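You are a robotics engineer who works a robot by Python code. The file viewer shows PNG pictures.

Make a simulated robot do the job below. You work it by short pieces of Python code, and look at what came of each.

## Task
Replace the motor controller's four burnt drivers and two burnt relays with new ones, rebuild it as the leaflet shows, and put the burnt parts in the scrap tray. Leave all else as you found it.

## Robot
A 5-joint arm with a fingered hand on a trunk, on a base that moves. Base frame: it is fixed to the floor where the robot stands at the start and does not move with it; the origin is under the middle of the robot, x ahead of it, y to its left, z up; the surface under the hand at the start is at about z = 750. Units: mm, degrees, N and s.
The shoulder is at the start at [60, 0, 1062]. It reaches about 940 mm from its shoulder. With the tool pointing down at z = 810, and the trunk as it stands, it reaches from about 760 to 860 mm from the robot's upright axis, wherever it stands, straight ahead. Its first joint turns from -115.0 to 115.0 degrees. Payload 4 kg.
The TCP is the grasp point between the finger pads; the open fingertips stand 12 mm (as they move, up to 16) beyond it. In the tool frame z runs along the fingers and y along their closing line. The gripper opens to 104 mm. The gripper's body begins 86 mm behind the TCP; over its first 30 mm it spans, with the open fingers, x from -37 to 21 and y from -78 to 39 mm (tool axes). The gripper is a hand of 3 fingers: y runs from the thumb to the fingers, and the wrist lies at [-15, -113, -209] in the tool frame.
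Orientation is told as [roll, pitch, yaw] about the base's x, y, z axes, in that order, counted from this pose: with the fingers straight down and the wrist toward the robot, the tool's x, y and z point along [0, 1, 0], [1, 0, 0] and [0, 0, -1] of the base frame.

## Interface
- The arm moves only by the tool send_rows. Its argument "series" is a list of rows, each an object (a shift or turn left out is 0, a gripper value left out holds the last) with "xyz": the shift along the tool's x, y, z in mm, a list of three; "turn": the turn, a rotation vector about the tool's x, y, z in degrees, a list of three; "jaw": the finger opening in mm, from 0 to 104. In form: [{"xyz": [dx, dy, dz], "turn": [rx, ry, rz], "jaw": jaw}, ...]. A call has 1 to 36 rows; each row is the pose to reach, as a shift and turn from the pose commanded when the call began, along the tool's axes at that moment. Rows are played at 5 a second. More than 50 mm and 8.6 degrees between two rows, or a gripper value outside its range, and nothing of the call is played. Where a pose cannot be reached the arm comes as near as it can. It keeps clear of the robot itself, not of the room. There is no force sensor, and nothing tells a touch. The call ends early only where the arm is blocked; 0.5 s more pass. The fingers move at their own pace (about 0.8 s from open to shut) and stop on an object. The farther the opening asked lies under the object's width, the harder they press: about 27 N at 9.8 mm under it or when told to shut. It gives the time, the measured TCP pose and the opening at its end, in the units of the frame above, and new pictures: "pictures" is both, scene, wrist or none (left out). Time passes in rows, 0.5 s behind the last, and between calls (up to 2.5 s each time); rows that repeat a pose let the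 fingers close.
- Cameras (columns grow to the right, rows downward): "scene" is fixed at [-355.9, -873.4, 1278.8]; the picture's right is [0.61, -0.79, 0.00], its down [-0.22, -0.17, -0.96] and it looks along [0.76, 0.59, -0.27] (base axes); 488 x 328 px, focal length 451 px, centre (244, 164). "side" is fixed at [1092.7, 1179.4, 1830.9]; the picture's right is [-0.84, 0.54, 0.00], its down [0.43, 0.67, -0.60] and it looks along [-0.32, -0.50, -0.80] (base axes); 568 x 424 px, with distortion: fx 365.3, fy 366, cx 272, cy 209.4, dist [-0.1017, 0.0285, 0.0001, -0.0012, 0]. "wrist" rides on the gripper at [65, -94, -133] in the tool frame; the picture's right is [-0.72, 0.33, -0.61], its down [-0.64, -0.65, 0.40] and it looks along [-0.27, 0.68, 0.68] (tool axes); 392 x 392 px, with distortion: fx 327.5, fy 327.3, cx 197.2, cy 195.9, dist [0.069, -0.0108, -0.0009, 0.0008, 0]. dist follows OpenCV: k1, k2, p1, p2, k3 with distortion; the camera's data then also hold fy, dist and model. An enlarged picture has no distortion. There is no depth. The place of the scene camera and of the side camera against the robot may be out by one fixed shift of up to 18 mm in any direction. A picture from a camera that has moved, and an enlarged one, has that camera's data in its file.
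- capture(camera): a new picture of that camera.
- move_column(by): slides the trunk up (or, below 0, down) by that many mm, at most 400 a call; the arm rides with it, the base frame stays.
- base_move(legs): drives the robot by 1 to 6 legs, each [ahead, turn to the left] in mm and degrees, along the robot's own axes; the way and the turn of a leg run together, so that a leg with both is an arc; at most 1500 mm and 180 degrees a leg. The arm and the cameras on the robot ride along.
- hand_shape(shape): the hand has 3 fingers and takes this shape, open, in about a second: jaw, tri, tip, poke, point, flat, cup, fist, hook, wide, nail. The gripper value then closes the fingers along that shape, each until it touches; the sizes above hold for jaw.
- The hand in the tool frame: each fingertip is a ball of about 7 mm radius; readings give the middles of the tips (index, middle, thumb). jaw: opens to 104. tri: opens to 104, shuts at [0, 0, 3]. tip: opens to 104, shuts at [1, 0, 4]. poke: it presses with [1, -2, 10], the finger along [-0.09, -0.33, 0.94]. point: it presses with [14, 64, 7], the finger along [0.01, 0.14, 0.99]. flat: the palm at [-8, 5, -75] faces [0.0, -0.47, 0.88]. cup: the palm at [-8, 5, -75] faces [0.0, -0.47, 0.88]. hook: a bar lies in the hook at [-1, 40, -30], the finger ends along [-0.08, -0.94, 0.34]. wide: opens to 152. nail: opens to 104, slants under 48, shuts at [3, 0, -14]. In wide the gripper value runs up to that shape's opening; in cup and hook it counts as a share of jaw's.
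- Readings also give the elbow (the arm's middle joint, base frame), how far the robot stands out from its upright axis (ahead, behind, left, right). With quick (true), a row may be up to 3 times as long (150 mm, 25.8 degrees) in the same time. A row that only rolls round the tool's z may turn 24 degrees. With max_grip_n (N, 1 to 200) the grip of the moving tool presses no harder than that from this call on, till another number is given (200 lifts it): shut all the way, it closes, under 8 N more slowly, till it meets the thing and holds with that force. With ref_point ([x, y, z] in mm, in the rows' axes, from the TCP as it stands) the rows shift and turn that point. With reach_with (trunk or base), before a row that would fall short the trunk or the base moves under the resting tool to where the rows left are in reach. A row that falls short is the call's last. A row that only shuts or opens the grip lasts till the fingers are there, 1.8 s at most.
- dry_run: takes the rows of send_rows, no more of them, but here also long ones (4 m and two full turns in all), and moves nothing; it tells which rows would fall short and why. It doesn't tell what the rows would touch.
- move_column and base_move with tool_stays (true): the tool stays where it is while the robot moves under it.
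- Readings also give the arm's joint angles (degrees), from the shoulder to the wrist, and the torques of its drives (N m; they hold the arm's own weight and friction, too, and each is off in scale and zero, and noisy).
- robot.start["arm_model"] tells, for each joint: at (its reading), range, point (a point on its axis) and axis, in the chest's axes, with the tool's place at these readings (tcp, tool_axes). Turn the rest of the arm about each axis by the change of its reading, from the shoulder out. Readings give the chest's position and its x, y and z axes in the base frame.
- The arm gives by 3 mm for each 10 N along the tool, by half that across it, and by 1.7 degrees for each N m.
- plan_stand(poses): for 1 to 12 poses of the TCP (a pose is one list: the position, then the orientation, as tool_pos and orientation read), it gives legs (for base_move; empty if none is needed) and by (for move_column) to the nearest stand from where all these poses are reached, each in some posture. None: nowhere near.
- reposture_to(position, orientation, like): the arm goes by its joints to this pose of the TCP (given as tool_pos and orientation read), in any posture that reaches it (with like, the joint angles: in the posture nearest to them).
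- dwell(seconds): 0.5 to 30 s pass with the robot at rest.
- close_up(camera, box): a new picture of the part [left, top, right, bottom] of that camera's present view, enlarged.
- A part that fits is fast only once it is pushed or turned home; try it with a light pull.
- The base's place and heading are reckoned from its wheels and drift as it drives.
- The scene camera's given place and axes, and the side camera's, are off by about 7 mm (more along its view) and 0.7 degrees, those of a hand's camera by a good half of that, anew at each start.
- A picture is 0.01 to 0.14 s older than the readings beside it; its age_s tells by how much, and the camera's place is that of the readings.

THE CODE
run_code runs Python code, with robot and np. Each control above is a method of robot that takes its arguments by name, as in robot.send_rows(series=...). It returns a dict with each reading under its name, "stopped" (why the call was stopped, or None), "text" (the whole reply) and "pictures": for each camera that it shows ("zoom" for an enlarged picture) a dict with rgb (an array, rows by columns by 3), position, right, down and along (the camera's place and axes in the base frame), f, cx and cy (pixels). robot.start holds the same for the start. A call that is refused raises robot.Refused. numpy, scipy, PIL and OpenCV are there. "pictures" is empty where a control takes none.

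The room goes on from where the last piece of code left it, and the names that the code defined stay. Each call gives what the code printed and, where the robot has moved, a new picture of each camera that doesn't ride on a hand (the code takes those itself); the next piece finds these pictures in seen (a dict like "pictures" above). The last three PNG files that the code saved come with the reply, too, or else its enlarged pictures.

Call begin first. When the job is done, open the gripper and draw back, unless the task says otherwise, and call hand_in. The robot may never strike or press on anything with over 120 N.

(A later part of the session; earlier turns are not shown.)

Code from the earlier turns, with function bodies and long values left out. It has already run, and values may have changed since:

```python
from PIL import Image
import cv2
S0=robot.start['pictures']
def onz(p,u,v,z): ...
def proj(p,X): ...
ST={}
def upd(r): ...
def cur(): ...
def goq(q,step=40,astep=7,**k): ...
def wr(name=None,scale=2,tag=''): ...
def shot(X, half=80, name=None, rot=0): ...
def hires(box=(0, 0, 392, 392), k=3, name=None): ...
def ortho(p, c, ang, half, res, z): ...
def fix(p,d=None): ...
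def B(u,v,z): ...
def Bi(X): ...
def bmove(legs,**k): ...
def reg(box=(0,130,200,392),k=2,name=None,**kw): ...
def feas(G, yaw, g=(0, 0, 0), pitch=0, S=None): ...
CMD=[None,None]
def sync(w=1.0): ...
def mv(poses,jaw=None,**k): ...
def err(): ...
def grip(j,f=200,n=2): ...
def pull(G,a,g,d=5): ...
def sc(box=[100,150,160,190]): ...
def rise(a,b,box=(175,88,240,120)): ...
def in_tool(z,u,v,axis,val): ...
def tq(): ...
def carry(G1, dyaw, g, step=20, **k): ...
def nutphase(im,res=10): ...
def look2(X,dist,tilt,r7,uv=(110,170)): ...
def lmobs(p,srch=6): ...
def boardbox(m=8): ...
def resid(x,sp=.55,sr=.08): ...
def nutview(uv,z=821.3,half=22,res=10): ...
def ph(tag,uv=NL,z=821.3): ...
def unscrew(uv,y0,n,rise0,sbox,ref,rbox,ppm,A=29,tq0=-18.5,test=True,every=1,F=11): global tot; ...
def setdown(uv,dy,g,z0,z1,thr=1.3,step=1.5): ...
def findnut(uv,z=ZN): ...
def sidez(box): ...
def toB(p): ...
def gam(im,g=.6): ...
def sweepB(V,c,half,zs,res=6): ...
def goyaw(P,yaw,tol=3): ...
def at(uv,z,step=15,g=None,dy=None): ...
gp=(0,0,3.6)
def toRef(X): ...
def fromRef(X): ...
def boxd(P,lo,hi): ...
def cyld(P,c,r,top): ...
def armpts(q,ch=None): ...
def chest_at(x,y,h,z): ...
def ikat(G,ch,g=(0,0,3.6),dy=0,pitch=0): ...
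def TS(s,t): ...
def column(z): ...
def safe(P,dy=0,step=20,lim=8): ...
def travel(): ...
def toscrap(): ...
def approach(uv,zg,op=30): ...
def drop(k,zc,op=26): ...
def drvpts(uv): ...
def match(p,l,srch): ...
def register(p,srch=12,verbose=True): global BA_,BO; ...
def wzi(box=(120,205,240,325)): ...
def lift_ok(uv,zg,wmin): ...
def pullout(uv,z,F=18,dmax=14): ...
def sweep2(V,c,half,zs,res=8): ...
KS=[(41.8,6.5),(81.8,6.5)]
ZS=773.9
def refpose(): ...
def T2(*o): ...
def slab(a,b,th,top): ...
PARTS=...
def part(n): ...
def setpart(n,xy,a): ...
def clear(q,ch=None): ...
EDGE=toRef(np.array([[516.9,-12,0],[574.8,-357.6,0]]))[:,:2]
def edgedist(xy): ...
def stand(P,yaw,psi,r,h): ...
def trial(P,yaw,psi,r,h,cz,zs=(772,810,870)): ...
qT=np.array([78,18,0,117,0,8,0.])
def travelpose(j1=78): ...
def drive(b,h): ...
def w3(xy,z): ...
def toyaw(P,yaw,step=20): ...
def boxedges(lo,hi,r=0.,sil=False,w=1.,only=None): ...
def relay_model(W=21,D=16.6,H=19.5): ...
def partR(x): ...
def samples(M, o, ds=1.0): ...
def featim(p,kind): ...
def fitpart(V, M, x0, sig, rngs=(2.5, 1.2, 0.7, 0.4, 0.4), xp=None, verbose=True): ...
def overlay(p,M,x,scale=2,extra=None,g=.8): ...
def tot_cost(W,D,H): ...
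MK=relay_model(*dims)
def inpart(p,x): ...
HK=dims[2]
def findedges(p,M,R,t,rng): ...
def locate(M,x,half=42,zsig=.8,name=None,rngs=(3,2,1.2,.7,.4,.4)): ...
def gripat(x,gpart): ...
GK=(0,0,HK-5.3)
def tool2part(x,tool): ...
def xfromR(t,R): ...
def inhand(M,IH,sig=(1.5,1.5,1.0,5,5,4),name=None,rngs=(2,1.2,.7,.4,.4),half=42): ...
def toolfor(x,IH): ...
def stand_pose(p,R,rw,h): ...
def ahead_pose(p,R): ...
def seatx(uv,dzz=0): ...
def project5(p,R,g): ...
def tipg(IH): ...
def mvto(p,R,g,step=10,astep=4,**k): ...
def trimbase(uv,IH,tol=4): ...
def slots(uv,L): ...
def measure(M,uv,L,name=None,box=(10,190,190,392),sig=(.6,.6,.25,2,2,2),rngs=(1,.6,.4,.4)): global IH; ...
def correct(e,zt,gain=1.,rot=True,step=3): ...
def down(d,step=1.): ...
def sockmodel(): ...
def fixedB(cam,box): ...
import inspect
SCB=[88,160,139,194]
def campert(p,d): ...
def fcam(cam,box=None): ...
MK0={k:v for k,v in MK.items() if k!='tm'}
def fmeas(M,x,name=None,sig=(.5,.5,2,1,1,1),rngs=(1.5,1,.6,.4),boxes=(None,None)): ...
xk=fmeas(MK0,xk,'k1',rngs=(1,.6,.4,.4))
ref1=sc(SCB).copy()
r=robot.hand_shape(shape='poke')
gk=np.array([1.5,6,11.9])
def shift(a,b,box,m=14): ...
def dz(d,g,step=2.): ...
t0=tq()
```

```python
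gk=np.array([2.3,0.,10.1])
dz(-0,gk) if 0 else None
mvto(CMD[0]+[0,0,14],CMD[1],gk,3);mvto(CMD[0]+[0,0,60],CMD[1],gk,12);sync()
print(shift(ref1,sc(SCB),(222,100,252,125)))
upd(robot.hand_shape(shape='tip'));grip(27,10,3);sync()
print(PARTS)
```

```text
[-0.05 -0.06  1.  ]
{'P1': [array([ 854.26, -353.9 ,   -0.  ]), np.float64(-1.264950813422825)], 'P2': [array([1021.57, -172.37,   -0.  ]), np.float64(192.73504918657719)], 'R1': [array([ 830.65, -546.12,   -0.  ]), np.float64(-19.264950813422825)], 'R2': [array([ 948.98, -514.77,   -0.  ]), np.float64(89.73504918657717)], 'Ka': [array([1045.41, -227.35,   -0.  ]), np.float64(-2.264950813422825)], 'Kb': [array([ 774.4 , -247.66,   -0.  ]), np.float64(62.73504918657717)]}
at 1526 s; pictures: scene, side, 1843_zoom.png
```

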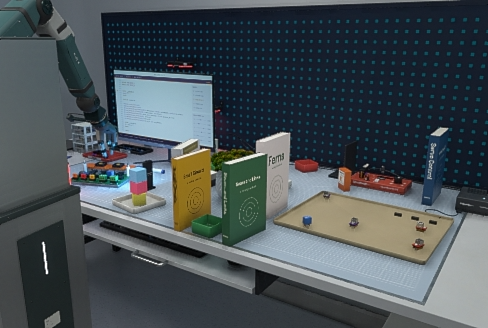

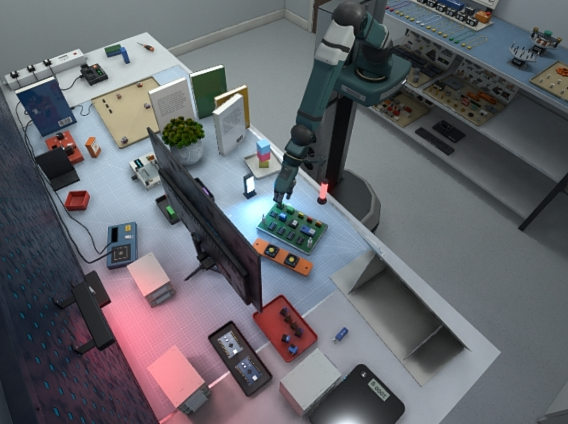

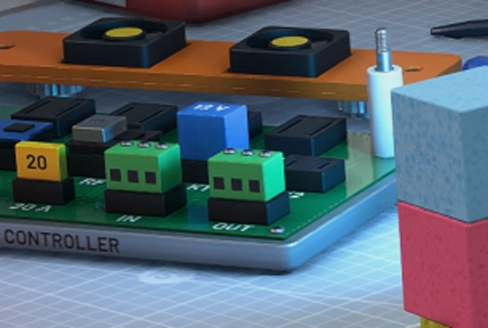

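```python
print(EDGE,qT)
for n in PARTS: print(n,part(n))
P,yw=part('Kb')
for psi in(10,15,20,25):
    for r in(640,700,750):
        print('psi',psi,'r',r,'lean %.1f'%feas(w3(P,770),yw,gp,0,np.r_[stand(P,yw,psi,r,100)+60*np.array([np.cos(1.745),np.sin(1.745)]),1160])[2],end=' ')
        trial(P,yw,psi,r,100,1130,zs=(770,860))
```

```text
[[ 498.86  -25.6 ]
 [ 543.06 -373.22]] [ 78.  18.   0. 117.   0.   8.   0.]
P1 (array([ 884.82, -314.65]), np.float64(1.5934357953372142))
P2 (array([1042.87, -125.  ]), np.float64(195.59343579533723))
R1 (array([ 870.82, -507.8 ]), np.float64(-16.406564204662786))
R2 (array([ 987.44, -470.59]), np.float64(92.59343579533721))
Ka (array([1069.42, -178.73]), np.float64(0.5934357953372142))
Kb (array([ 799.76, -212.52]), np.float64(65.59343579533721))
psi 10 r 640 lean -7.1 base [ 461.   -808.17] 100 edge 193
    770 [ 43.7   59.85  89.26  -6.68 -11.67] 0.0 {'green': 67}
    860 [ 43.7   48.14  93.66   0.62 -11.67] 0.0 {'green': 67}
psi 10 r 700 lean -7.1 base [ 427.09 -857.68] 100 edge 235
    770 [ 43.76  67.06  72.32   3.03 -11.74] 0.0 {'green': 67}
    860 [ 43.76  56.03  77.19   9.19 -11.74] 0.0 {'green': 67}
psi 10 r 750 lean -7.2 base [ 398.84 -898.93] 100 edge 270
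    770 [ 43.8   75.58  53.65  13.18 -11.79] 0.0 {'green': 67}
    860 [ 43.8   64.52  59.83  18.06 -11.79] 0.0 {'green': 67}
psi 15 r 640 lean -10.8 base [ 415.56 -775.7 ] 100 edge 232
    770 [ 48.33  59.77  89.76  -7.85 -17.54] 0.0 {'green': 63}
    860 [ 48.33  48.01  94.2   -0.54 -17.54] 0.0 {'green': 63}
psi 15 r 700 lean -10.8 base [ 377.47 -822.06] 100 edge 277
    770 [ 48.42  66.89  72.97   1.8  -17.65] 0.0 {'green': 63}
    860 [ 48.42  55.82  77.87   7.97 -17.65] 0.0 {'green': 63}
psi 15 r 750 lean -10.9 base [ 345.73 -860.69] 100 edge 315
    770 [ 48.48  75.25  54.59  11.81 -17.73] 0.0 {'green': 63}
    860 [ 48.48  64.18  60.74  16.73 -17.73] 0.0 {'green': 63}
psi 20 r 640 lean -14.6 base [ 373.13 -739.39] 100 edge 267
    770 [ 52.96  59.68  90.58  -9.67 -23.48] 0.0 {'green': 58}
    860 [ 52.96  47.82  95.11  -2.34 -23.48] 0.0 {'green': 58}
psi 20 r 700 lean -14.7 base [ 331.14 -782.25] 100 edge 316
    770 [ 53.07  66.64  74.03  -0.11 -23.63] 0.0 {'green': 58}
    860 [ 53.07  55.49  78.99   6.07 -23.63] 0.0 {'green': 58}
psi 20 r 750 lean -14.8 base [ 296.16 -817.97] 100 edge 357
    770 [ 53.16  74.74  56.11   9.68 -23.73] 0.0 {'green': 58}
    860 [ 53.16  63.65  62.23  14.65 -23.73] 0.0 {'green': 58}
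psi 25 r 640 lean -18.8 base [ 334.02 -699.52] 100 edge 299
    770 [ 57.58  59.59  91.74 -12.23 -29.52] 0.0 {'green': 53}
    860 [ 57.58  47.6   96.4   -4.9  -29.52] 0.0 {'green': 53}
psi 25 r 700 lean -19.0 base [ 288.46 -738.56] 100 edge 350
    770 [ 57.72  66.34  75.52  -2.81 -29.71] 0.0 {'green': 53}
    860 [ 57.72  55.08  80.58   3.4  -29.71] 0.0 {'green': 53}
psi 25 r 750 lean -19.1 base [ 250.49 -771.09] 100 edge 393
    770 [ 57.83  74.1   58.19   6.72 -29.85] 0.0 {'green': 53}
    860 [ 57.83  62.95  64.32  11.74 -29.85] 0.0 {'green': 53}
at 1526 s; pictures: none, as the robot has not moved
```

```python
carry(B(20,10,900),0,gp,25);reg((0,130,220,392),2)
P,yw=part('Kb');b=trial(P,yw,12,715,100,1130,zs=(770,860,950,1050))
travelpose(72);print(cur()[0],ST['stands out'],clear(np.array(ST['joint angles'])))
drive(b,100)
print(cur()[0])
```

```text
reg n=9 err med 0.01 max 0.03 BO [622.31 626.98  -0.64] ang 29.39 tilt [ 0.   -0.05] TCP [ 18.58   8.58 903.54] ori [-0.02 -0.05 -2.39]
base [ 399.92 -856.48] 100 edge 263
    770 [ 45.6   69.21  67.58   5.36 -14.12] 0.0 {'green': 65}
    860 [ 45.6   58.24  72.7   11.2  -14.12] 0.0 {'green': 65}
    950 [ 45.6   49.37  73.31  19.47 -14.12] 0.0 {}
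    1050 [ 45.6   42.36  68.76  31.03 -14.12] 0.0 {}
[ 532.9  650.  1114.4] [286.0, 286.0, 326.0, 549.0] {}
legs [[0.0, -3.371841274832292], [-1159.2931484642697, 0.0], [0.0, -3.7281587251677024]]
BASE STOPPED stopped in leg 2: the robot was blocked (the scanner: something stands in the base's way); the commanded pose is now the measured one time: 1539.1
tool_pos: [754.7, -204.8, 1115.4]
orientation: [0.2, 0.1, 32.1]
gripper_width: 26.0
shape: tip
fingertips: [[1.4, 20.4, 4.8], [-9.9, -4.2, -47.0], [0.1, -22.1, 2.9]]
joint angles: [71.8, 18.2, 0.0, 116.6, 0.0, 8.3, 0.3]
joint torques: [0.58, -13.17, -0.45, -6.17, 0.08, -0.53, -0.25]
elb
base [330.1, -563.3, 103.9] wanted [ 399.92 -856.48] 100
[ 754.7 -204.8 1115.4]
at 1539 s; pictures: scene, side, 1849_zoom.png, 1850_zoom.png, 1851_zoom.png
```

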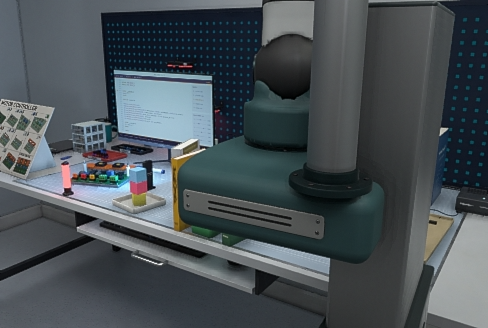

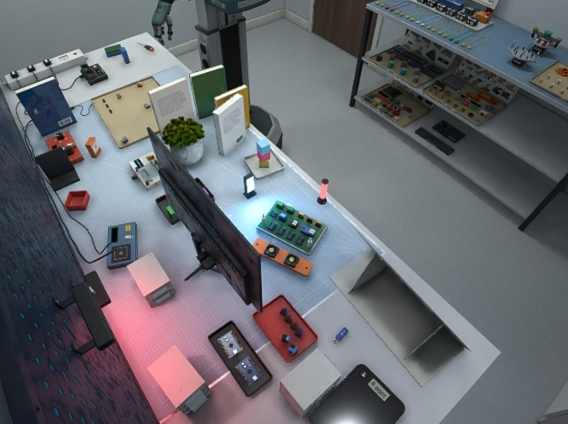

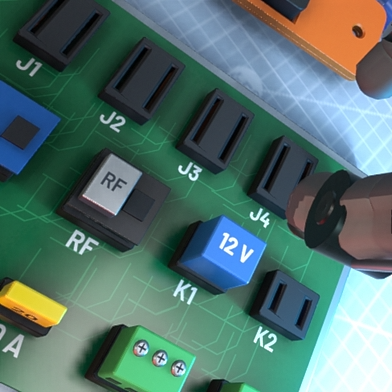

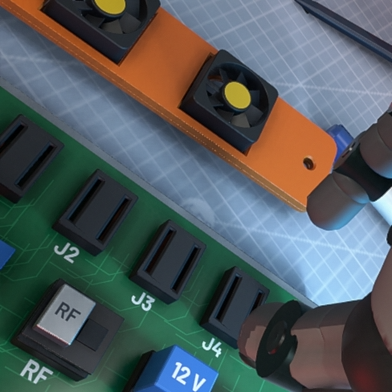

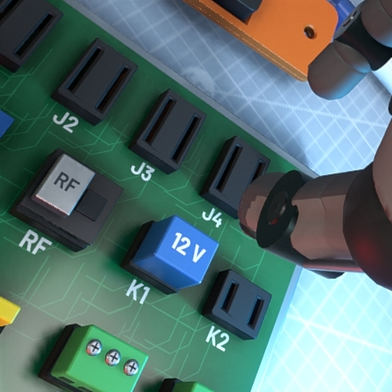

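```python
print({k:v for k,v in ST.items() if k not in('pictures',)})
a=sidez([150,0,330,160]);Image.fromarray(cv2.resize(gam(a,.6),None,fx=2,fy=2,interpolation=cv2.INTER_CUBIC)).save('a.png')
Image.fromarray(cv2.resize(gam(np.asarray(S0['scene']['rgb']),.5),None,fx=2.5,fy=2.5,interpolation=cv2.INTER_CUBIC)).save('b.png')
p=wr('c.png')
print(robot.start.get('text','')[:1500] if isinstance(robot.start,dict) else '')
```

```text
{'stopped': "stopped in leg 2: the robot was blocked (the scanner: something stands in the base's way); the commanded pose is now the measured one", 'text': "time: 1539.1\ntool_pos: [754.7, -204.8, 1115.4]\norientation: [0.2, 0.1, 32.1]\ngripper_width: 26.0\nshape: tip\nfingertips: [[1.4, 20.4, 4.8], [-9.9, -4.2, -47.0], [0.1, -22.1, 2.9]]\njoint angles: [71.8, 18.2, 0.0, 116.6, 0.0, 8.3, 0.3]\njoint torques: [0.58, -13.17, -0.45, -6.17, 0.08, -0.53, -0.25]\nelbow: [433.8, -428.5, 1547.6]\ntrunk travel left (down, up): [-749.0, 241.0]\nrobot x, y, heading: [330.1, -563.3, 103.9]\nstands out: [286.0, 286.0, 326.0, 548.0]\nchest position: [328.8, -561.8, 1236.5]\nchest axes: [[-0.2455, 0.9694, 0.0], [-0.9694, -0.2455, 0.0], [0.0, 0.0, 1.0]]\nstopped in leg 2: the robot was blocked (the scanner: something stands in the base's way); the commanded pose is now the measured one", 'time': 1539.1, 'tool_pos': [754.7, -204.8, 1115.4], 'orientation': [0.2, 0.1, 32.1], 'gripper_width': 26.0, 'shape': 'tip', 'fingertips': [[1.4, 20.4, 4.8], [-9.9, -4.2, -47.0], [0.1, -22.1, 2.9]], 'joint angles': [71.8, 18.2, 0.0, 116.6, 0.0, 8.3, 0.3], 'joint torques': [0.58, -13.17, -0.45, -6.17, 0.08, -0.53, -0.25], 'elbow': [433.8, -428.5, 1547.6], 'trunk travel left (down, up)': [-749.0, 241.0], 'robot x, y, heading': [330.1, -563.3, 103.9], 'stands out': [286.0, 286.0, 326.0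, 548.0], 'chest position': [328.8, -561.8, 1236.5], 'chest axes': [[-0.2455, 0.9694, 0.0], [-0.9694, -0.2455, 0.0], [0.0, 0.0, 1.0]], 'arm_model': {'at': [34.16, 29.51, 0.0, 96.09, 0.0, 17.39, 0.18], 'range': [[-112.0, 112.0], [-18.0, 155.0], [0.0, 0.0], [2.0, 147.0], [0.0, 0.0], [-115.0, 115.0], [-172.0, 172.0]], 'point': [[60.0, 0.0, -99.9], [60.0, 0.0, 0.1], [101.5, -28.2, 88.7], [225.2, -112.1, 277.0], [319.5, -176.2, 241.3], [481.8, -286.3, 100.9], [516.7, -309.9, 45.0]], 'axis': [[0.0, 0.0, -1.0], [0.5616, 0.8274, 0.0], [0.0, 0.0, 0.0], [0.5616, 0.8274, 0.0], [0.0, 0.0, 0.0], [0.5616, 0.8274, 0.0], [0.498, -0.338, -0.7986]], 'slides': [False, False, False, False, False, False, False], 'tcp': [584.3, -337.4, -108.3], 'tool_axes': [[0.5636, 0.826, 0.0019], [0.8261, -0.5636, 0.0001], [0.0011, 0.0015, -1.0]]}, "joints allow a turn about the tool's z of": [0.0, 0.0], 'out of reach, approached as far as the arm can': "row 5 (row 5: the arm can't take that pose from this posture; short by 5.0 mm and 4.0 degrees)", 'stopped in leg 2': "the robot was blocked (the scanner: something stands in the base's way); the commanded pose is now the measured one"}
time: 0.0
tool_pos: [584.7, -338.0, 954.2]
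orientation: [0.1, -0.1, -34.2]
gripper_width: 103.7
shape: jaw
fingertips: [[5.9, 57.3, 3.0], [-10.5, 58.5, 3.9], [-0.3, -59.6, 2.3]]
joint angles: [34.2, 29.5, 0.0, 96.1, 0.0, 17.4, 0.2]
joint torques: [0.65, -16.39, -0.39, -6.61, 0.04, -0.53, -0.27]
elbow: [225.6, -112.4, 1337.6]
trunk travel left (down, up): [-575.0, 415.0]
robot x, y, heading: [-1.7, -2.5, 0.1]
stands out: [647.0, 286.0, 326.0, 397.0]
chest position: [-0.4, 0.1, 1061.4]
chest axes: [[1.0, 0.0, 0.0], [0.0, 1.0, 0.0], [0.0, 0.0, 1.0]]
at 1539 s; pictures: a.png, b.png, c.png
```

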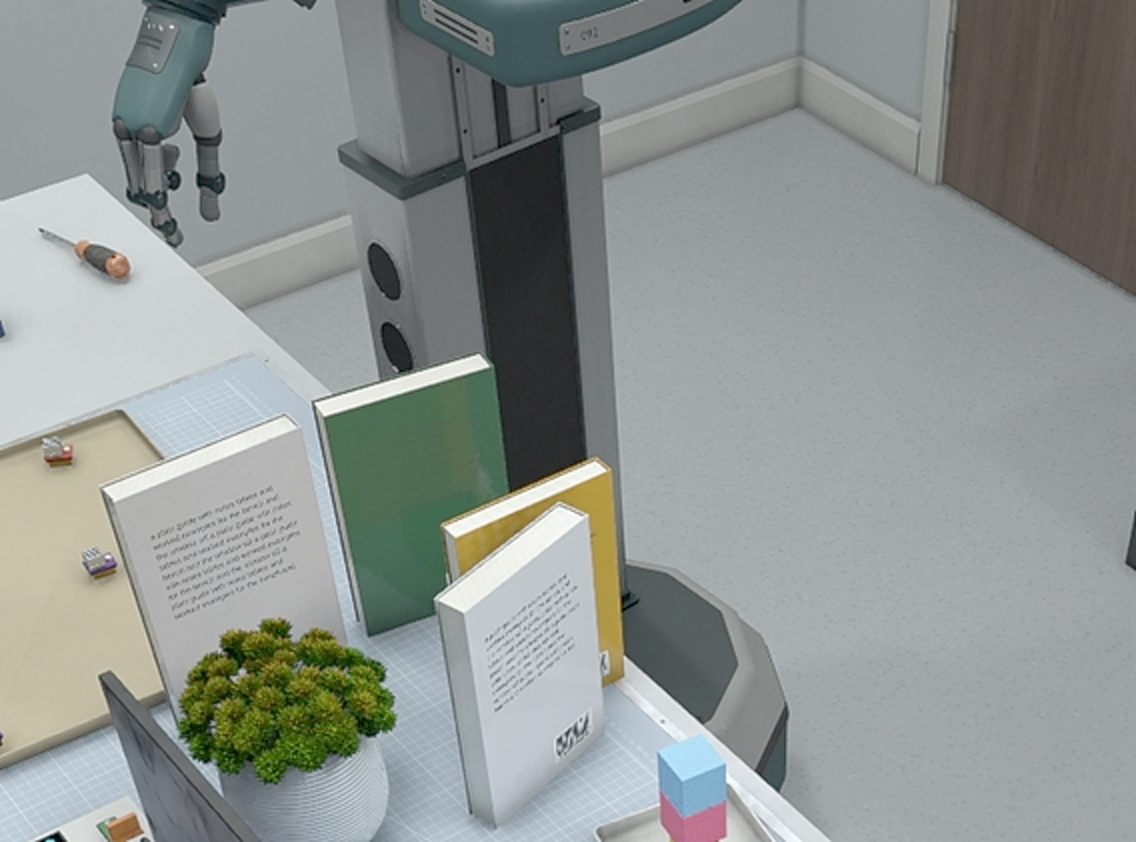

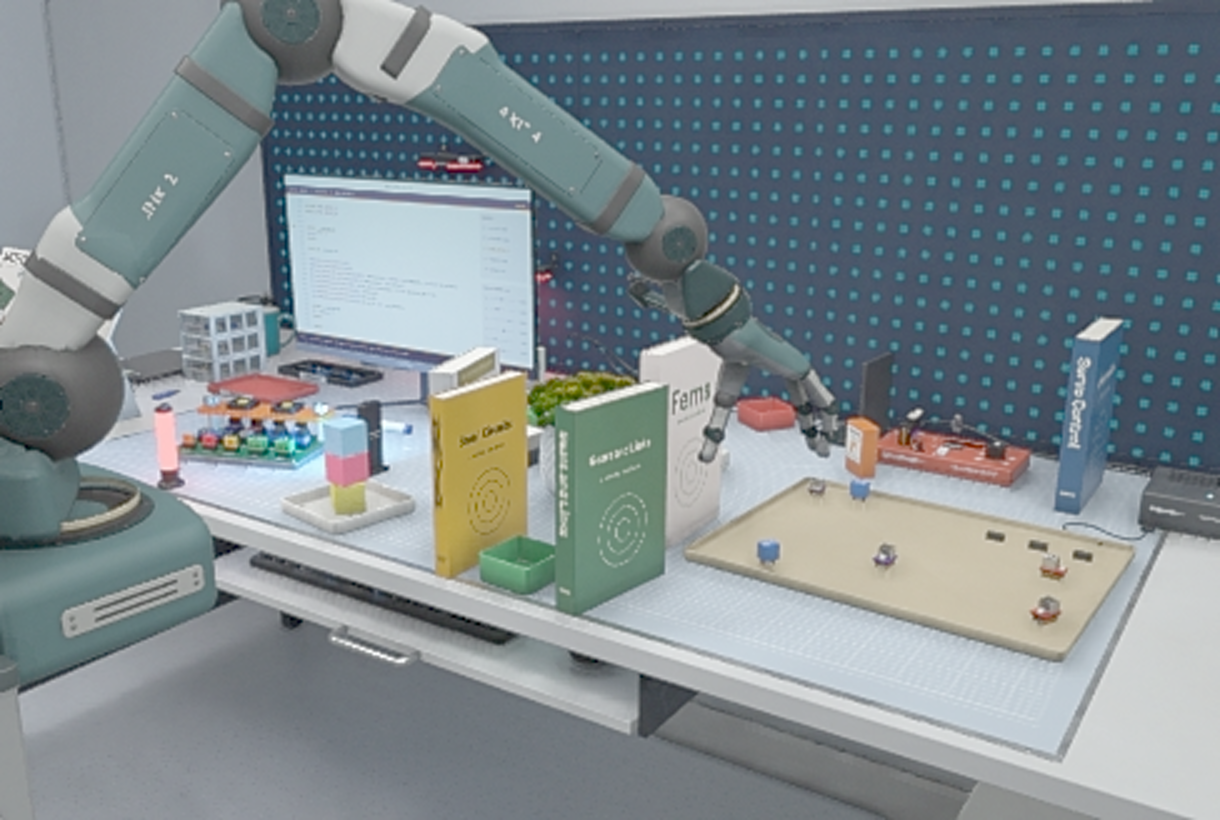

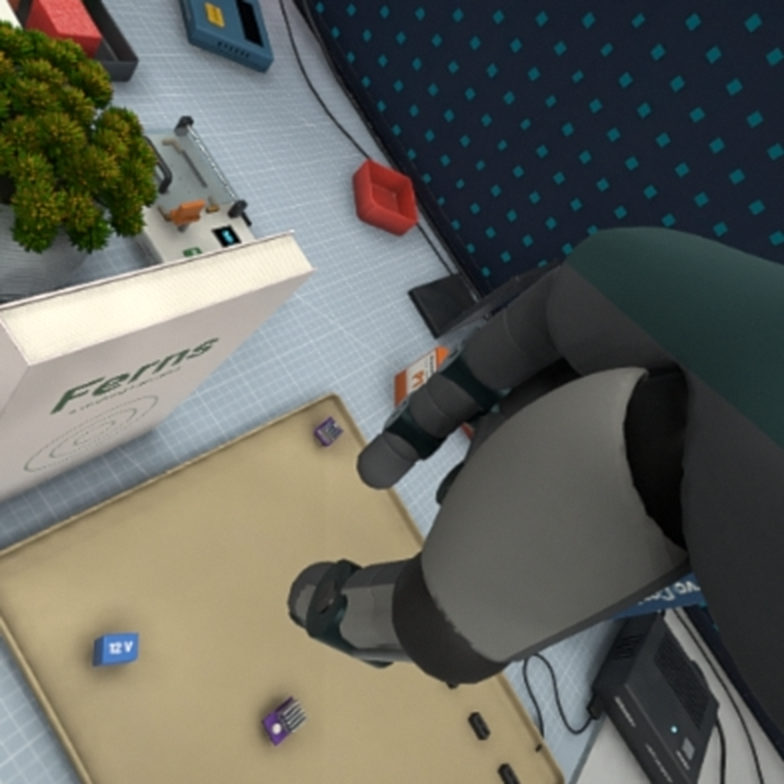

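```python
print('edge now',edgedist(ST['robot x, y, heading'][:2]))
P,yw=part('Kb');b=trial(P,yw,20,735,97,1130,zs=(770,860,1050))
bmove([[150,0]]);sync();print(ST['robot x, y, heading'])
# sidestep outwards, then run parallel to the bench
x,y,h=ST['robot x, y, heading'];mid=b+230*np.array([np.cos(np.radians(99.5)),np.sin(np.radians(99.5))]);print('mid',mid,edgedist(mid))
d=mid-[x,y];print(np.degrees(np.arctan2(-d[1],-d[0])))
```

```text
edge now 280.27040922517745
base [ 305.46 -808.23] 97 edge 348
    770 [ 50.1   71.97  62.13   6.44 -23.7 ] 0.0 {'green': 58}
    860 [ 50.1   60.95  67.75  11.84 -23.7 ] 0.0 {'green': 58}
    1050 [ 50.1   45.41  63.91  31.22 -23.7 ] 0.0 {}
[291.6, -414.7, 104.3]
mid [ 267.5  -581.38] 345.0741817350156
81.77360732657037
at 1541 s; pictures: scene, side
```

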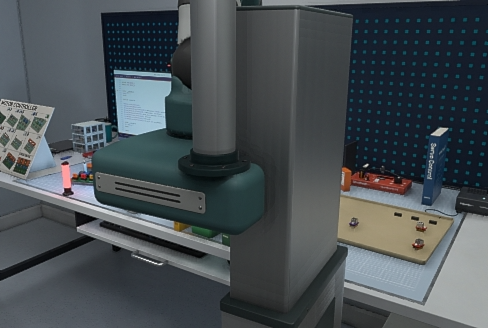

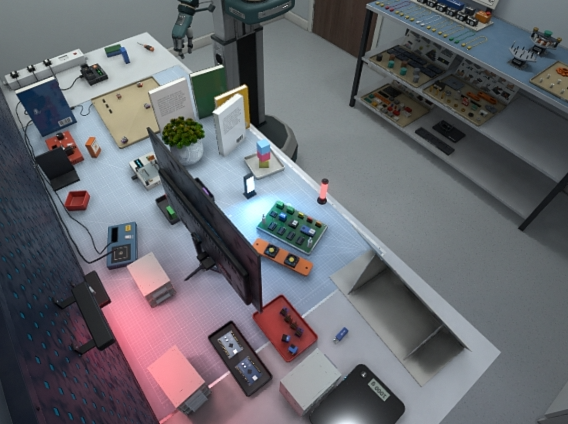

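```python
drive(mid,None);drive(b,None)
print(cur()[0],ST['robot x, y, heading'],edgedist(ST['robot x, y, heading'][:2]))
```

```text
legs [[0.0, -22.526392673429655], [-168.41637792541758, 0.0]]
base [264.5, -584.7, 81.9] wanted [ 267.5  -581.38] None
legs [[0.0, 18.48458649568053], [-227.2515136885907, 0.0]]
base [307.2, -807.7, 99.7] wanted [ 305.46 -808.23] None
[ 758.6 -481.4 1115.3] [307.2, -807.7, 99.7] 345.8411579911549
at 1547 s; pictures: scene, side
```

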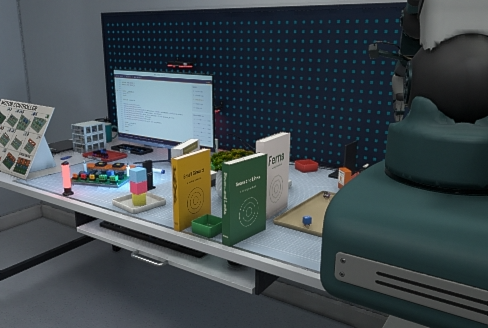

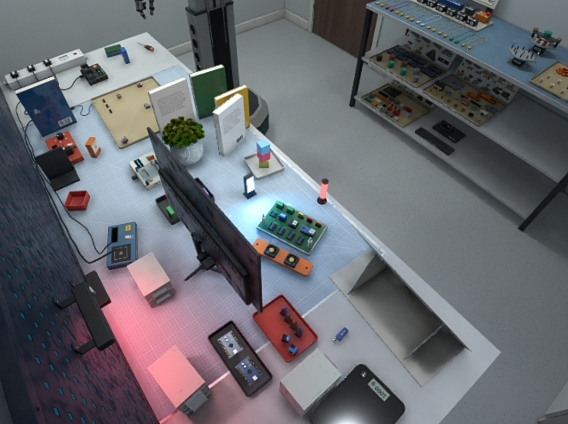

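```python
column(1130);P,yw=part('Kb')
print(safe(w3(P+[10,-70],900),0,25));print(cur()[0])
p=fix(wr('a.png'));print(proj(p,w3(P,780))*2)
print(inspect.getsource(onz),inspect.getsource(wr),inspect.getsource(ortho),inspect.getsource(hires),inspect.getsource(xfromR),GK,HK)
```

```text
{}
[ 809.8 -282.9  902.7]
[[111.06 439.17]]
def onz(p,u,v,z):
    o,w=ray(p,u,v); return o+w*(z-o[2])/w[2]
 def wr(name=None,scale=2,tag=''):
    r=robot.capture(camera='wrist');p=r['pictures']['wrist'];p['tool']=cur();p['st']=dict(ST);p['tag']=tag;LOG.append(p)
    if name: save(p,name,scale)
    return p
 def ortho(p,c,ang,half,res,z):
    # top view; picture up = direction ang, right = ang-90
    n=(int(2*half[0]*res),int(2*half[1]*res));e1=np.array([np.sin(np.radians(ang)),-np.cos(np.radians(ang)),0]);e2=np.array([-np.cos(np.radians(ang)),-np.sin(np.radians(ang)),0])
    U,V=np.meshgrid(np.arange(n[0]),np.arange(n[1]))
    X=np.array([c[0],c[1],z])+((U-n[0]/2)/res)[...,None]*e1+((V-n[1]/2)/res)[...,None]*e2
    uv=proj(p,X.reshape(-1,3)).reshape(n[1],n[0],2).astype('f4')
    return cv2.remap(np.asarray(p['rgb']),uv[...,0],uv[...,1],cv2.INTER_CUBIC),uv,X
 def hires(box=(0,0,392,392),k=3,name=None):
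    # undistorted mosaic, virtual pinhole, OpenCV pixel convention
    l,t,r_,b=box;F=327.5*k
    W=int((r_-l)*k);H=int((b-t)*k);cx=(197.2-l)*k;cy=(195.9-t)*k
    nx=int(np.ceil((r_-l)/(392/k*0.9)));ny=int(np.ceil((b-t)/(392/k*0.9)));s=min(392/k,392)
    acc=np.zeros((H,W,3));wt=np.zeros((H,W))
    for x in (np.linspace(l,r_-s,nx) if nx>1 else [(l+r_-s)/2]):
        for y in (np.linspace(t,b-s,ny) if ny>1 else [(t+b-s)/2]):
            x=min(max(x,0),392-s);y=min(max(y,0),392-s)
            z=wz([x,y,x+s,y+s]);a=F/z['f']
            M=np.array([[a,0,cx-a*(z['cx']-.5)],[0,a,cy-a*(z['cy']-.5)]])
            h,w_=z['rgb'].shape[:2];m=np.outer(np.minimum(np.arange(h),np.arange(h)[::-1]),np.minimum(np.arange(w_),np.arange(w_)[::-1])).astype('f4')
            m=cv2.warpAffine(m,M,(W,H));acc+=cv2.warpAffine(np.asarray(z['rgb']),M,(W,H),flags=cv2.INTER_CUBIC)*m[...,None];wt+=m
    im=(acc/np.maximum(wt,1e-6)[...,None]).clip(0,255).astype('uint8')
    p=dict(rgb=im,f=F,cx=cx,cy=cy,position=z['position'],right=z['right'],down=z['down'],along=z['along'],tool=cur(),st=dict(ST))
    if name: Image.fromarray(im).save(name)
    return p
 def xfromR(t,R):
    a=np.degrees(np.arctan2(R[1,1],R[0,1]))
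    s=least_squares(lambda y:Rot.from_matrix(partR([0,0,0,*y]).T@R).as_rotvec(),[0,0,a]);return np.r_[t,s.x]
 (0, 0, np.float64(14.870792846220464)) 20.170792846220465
at 1551 s; pictures: scene, side, a.png
```

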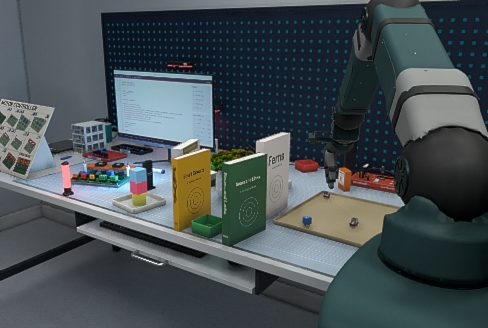

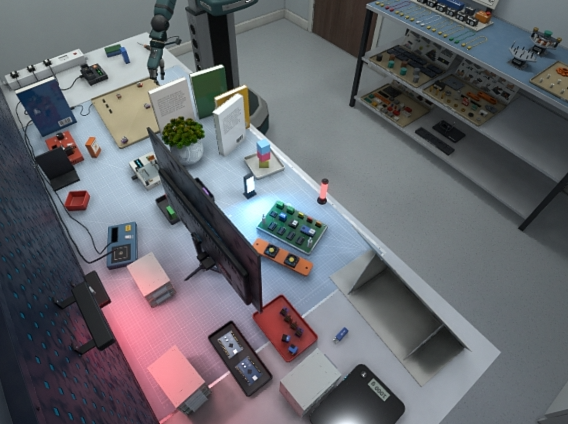

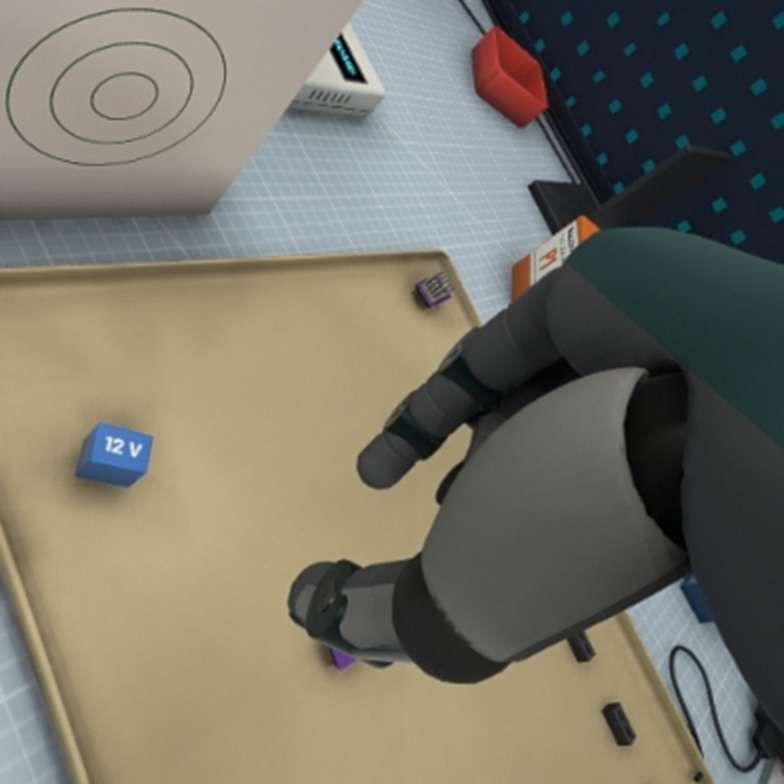

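```python
ZF=753.9
X=onz(p,61,223.5,ZF+6+HK);print(X)
x=np.r_[X[:2],ZF+6,0,0,yw];x,_=locate(MK,x,half=30,name='a.png')
print(toyaw(w3(x[:2],830),x[5],20));sync(.5)
x,_=locate(MK,x,half=42,name='b.png',rngs=(2,1.2,.7,.4,.4));print(cur()[0],ST['orientation'],ST['joint angles'],clear(np.array(ST['joint angles'])))
```

```text
[ 804.7  -216.57  780.07]
fit [ 804.77 -216.96  760.52   -0.      0.     66.64] n 110 inl 110 sd [0.21 0.17 0.52 0.01 0.01 0.46]
{'green': 62}
fit [ 803.89 -214.72  760.78   -0.      0.     66.48] n 124 inl 123 sd [0.28 0.11 0.37 0.01 0.01 0.45]
[ 802.2 -215.3  833.8] [-16.0, -0.3, 66.5] [53.5, 64.2, 0.0, 67.1, 0.0, 8.7, -25.3] {'green': 61}
at 1553 s; pictures: scene, side, a.png, b.png
```

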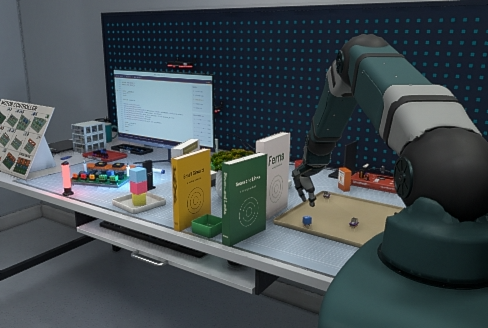

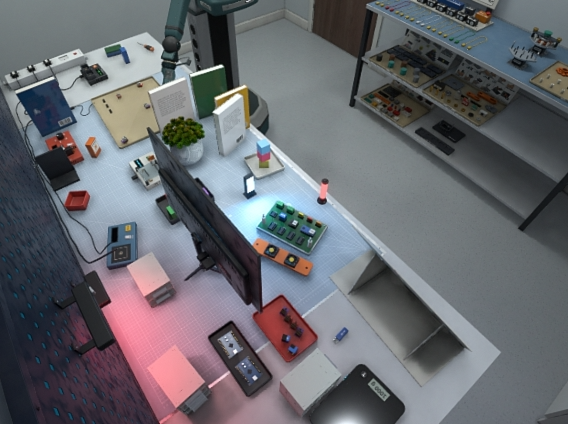

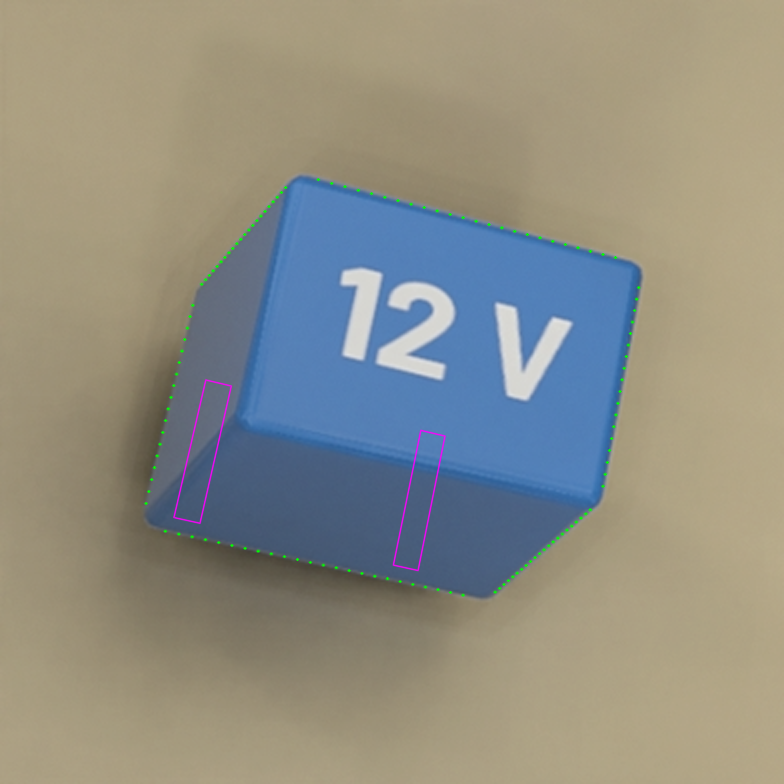

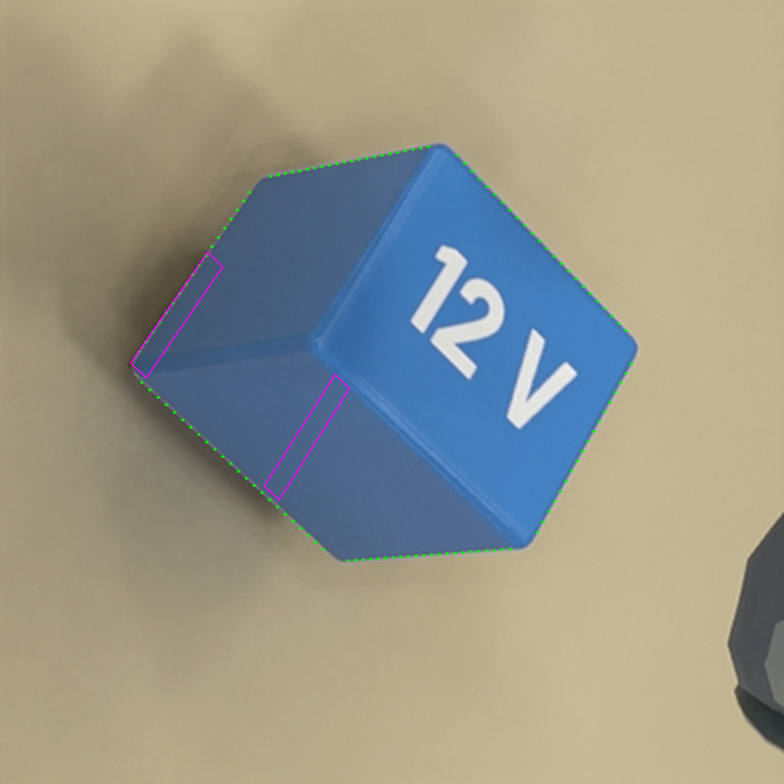

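```python
def gonow(G,yaw,step=6): 
    return mv([feas(a,yaw,gp)[:2] for a in np.linspace(CMD[0]+CMD[1]@np.array(gp),G,int(max(1,np.ceil(np.linalg.norm(G-CMD[0]-CMD[1]@np.array(gp))/step)))+1)[1:]])
def gerr(G): P_,R_=cur();return np.array(G)-(P_+R_@np.array(gp))
G=gripat(x,GK);gonow(G+[0,0,20],x[5],8)
x,_=locate(MK,x,half=42,name='a.png',rngs=(2,1.2,.7,.4,.4));G=gripat(x,GK);e=gerr(G+[0,0,20]);print(e)
Gc=CMD[0]+CMD[1]@np.array(gp)+e+[0,0,-20];gonow(Gc+[0,0,20],x[5]);gonow(Gc,x[5],5)
x,_=locate(MK,x,half=48,name='b.png',rngs=(1.2,.7,.4,.4));G=gripat(x,GK);print(gerr(G),ST['fingertips'],tq())
```

```text
fit [ 804.79 -216.21  759.95   -0.      0.     66.44] n 89 inl 86 sd [0.36 0.15 0.41 0.01 0.01 0.68]
[ 0.48 -0.63  0.68]
fit [ 804.3  -215.6   759.43   -0.      0.     66.07] n 90 inl 88 sd [0.38 0.17 0.37 0.01 0.01 0.67]
[ 0.1  -0.01 -1.13] [[1.4, 20.4, 4.8], [-9.9, -4.2, -47.0], [0.1, -22.1, 2.9]] [-22.1   -6.21  -0.62]
at 1556 s; pictures: scene, side, a.png, b.png
```

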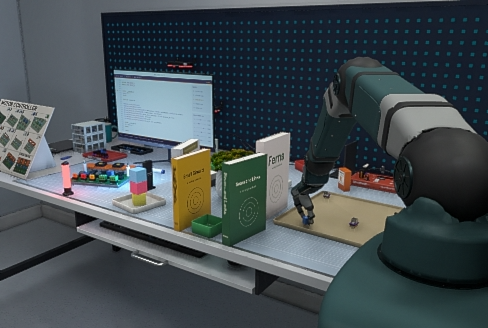

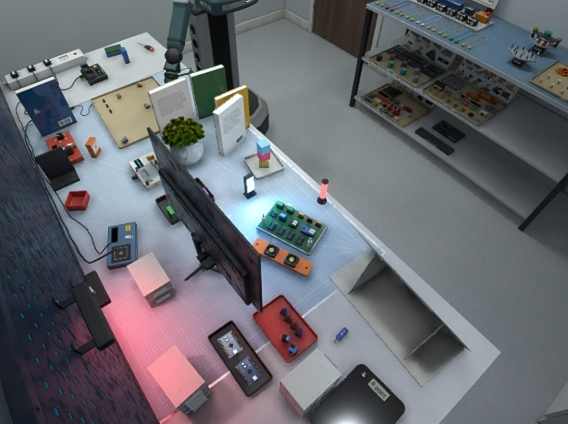

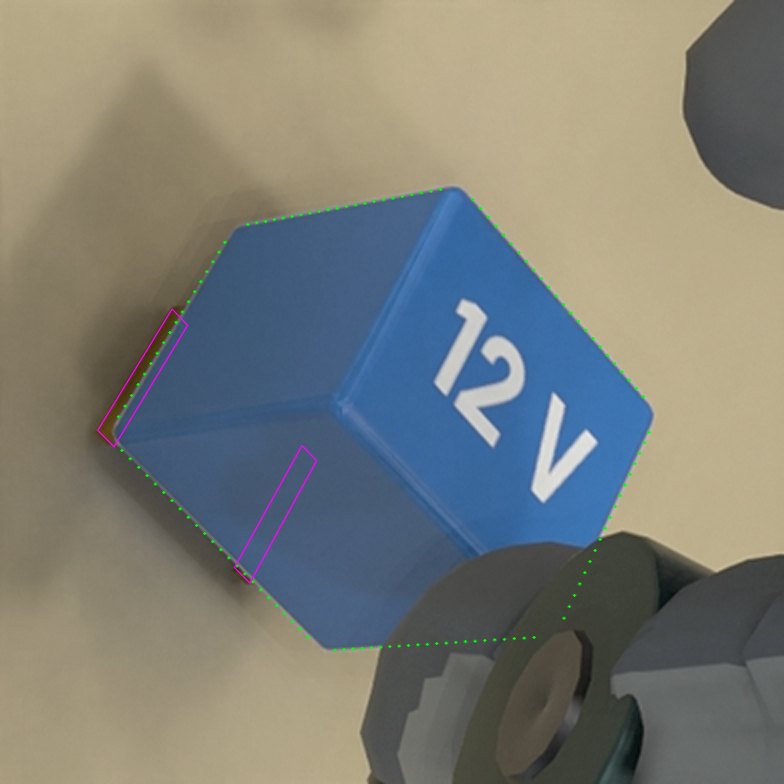

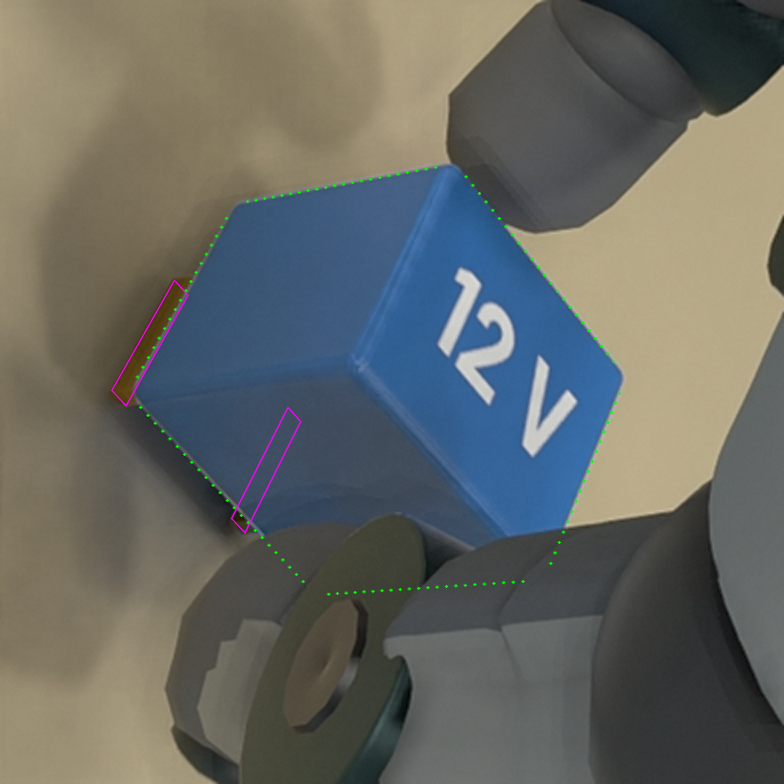

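```python
IH=tool2part(x,cur())
grip(0,10,4);print(ST['gripper_width'],ST['fingertips'])
IH,_,x1=inhand(MK,IH,name='a.png')
mvto(CMD[0]+[0,0,12],CMD[1],gp,4);mvto(CMD[0]+[0,0,50],CMD[1],gp,10)
IH,_,x1=inhand(MK,IH,name='b.png');print(ST['gripper_width'])
```

```text
11.8 [[0.2, 10.0, 4.0], [-9.2, -3.1, -56.8], [0.2, -16.2, 2.6]]
fit [ 803.89 -216.53  759.81   -1.11    0.74   67.6 ] n 85 inl 83 sd [0.38 0.2  0.37 0.6  0.63 0.78]
  in hand [ 4.18 -1.01 18.66] tilt(x,y,z of tool) [ 1.18 16.83 -1.08]
fit [ 801.64 -217.41  822.11   -0.63    0.83   67.35] n 85 inl 83 sd [0.39 0.2  0.39 0.6  0.62 0.75]
  in hand [ 4.13 -0.79 18.78] tilt(x,y,z of tool) [ 0.83 16.83 -0.78]
11.8
at 1561 s; pictures: scene, side, a.png, b.png
```

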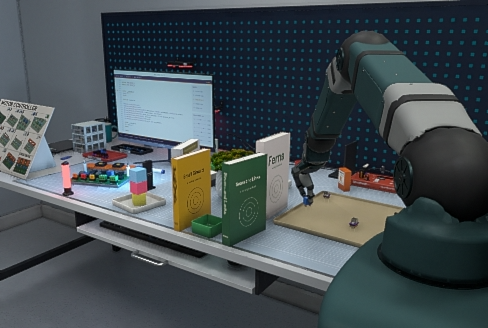

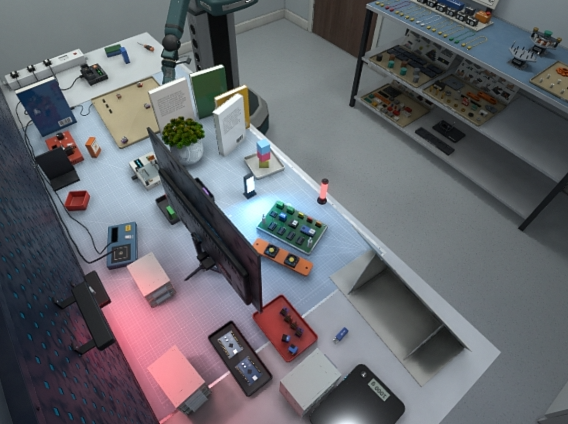

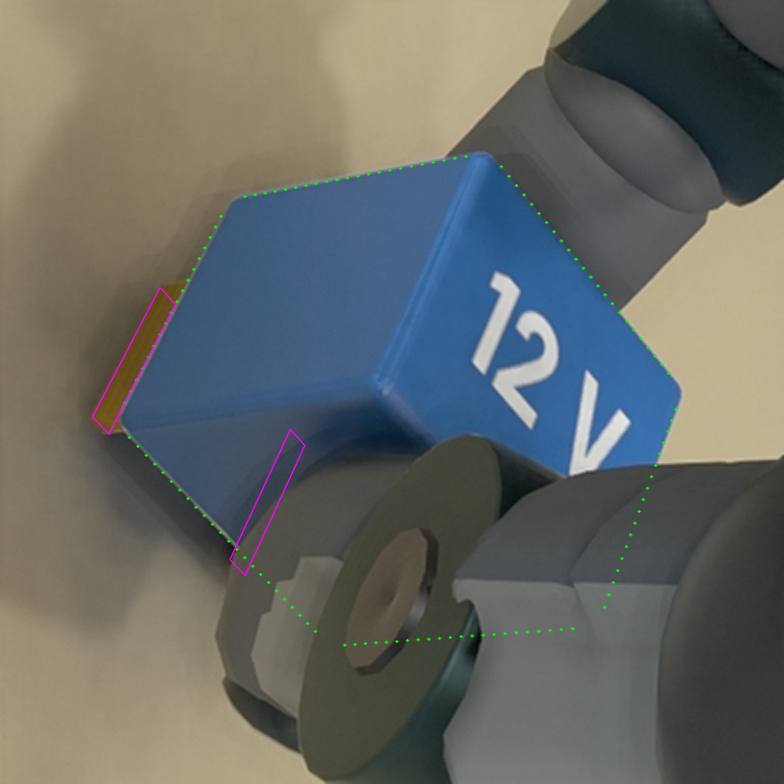

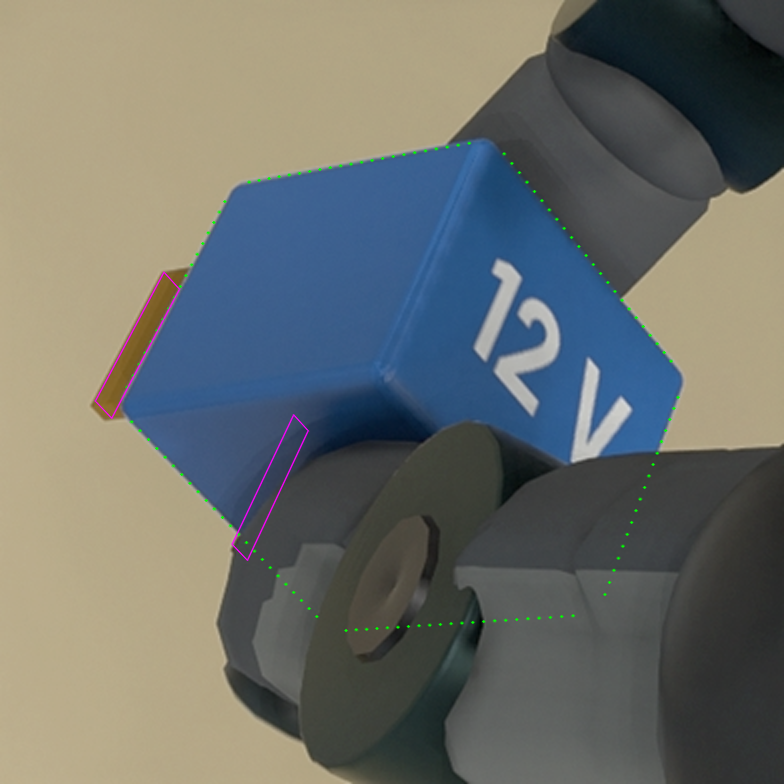

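```python
print(safe(w3((815,-320),900),10,20));column(1240);print(safe(w3((770,-440),1100),0,25));travelpose(72)
b=stand_pose(*toolfor(seatx(KS[1]),IH),480,101);print(b,edgedist(b))
drive(b,None)
print(cur()[0],Bi(cur()[0]),ST['gripper_width'],clear(np.array(ST['joint angles'])))
```

```text
{}
{}
[ 79.56 417.89] 354.14792005897596
legs [[0.0, 0.8191710991278569], [1246.3406034382226, 0.0]]
base [58.3, 454.0, 102.3] wanted [ 79.56 417.89] None
[ 497.9  792.9 1118.6] [-205.63  -26.95 1119.24] 11.5 {}
at 1574 s; pictures: scene, side
```

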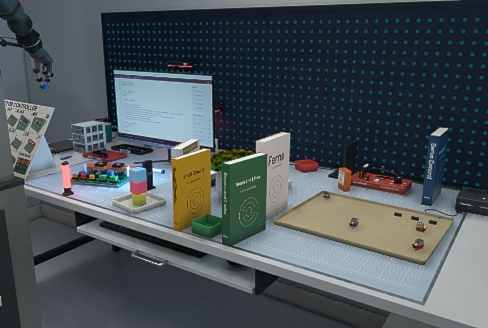

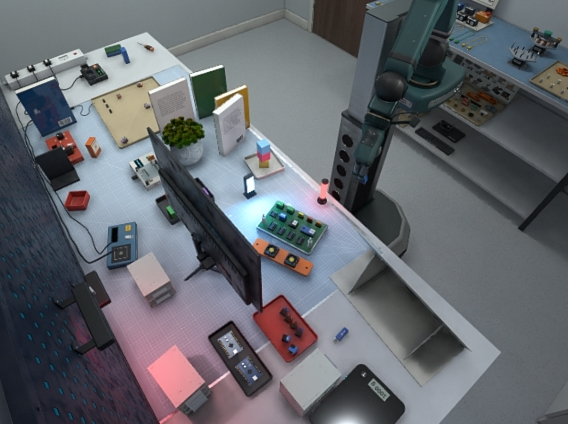

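```python
goq([92,18,0,117,0,8,0]);goq([92,25,0,112,0,6,0]);sync();column(1160);print(Bi(cur()[0]))
print(safe(B(35,0,900),0,25))
h=reg((0,130,220,392),2,'a.png',srch=25)
trimbase(KS[1],IH)
```

```text
[ -11.52  -26.92 1007.54]
{}
reg n=6 err med 0.02 max 0.04 BO [603.39 633.83  -0.58] ang 31.03 tilt [0.05 0.03] TCP [ 51.44  10.96 903.08] ori [  0.05   0.02 -24.63]
ahead -46.5
ahead 1.0
at 1581 s; pictures: scene, side, a.png
```

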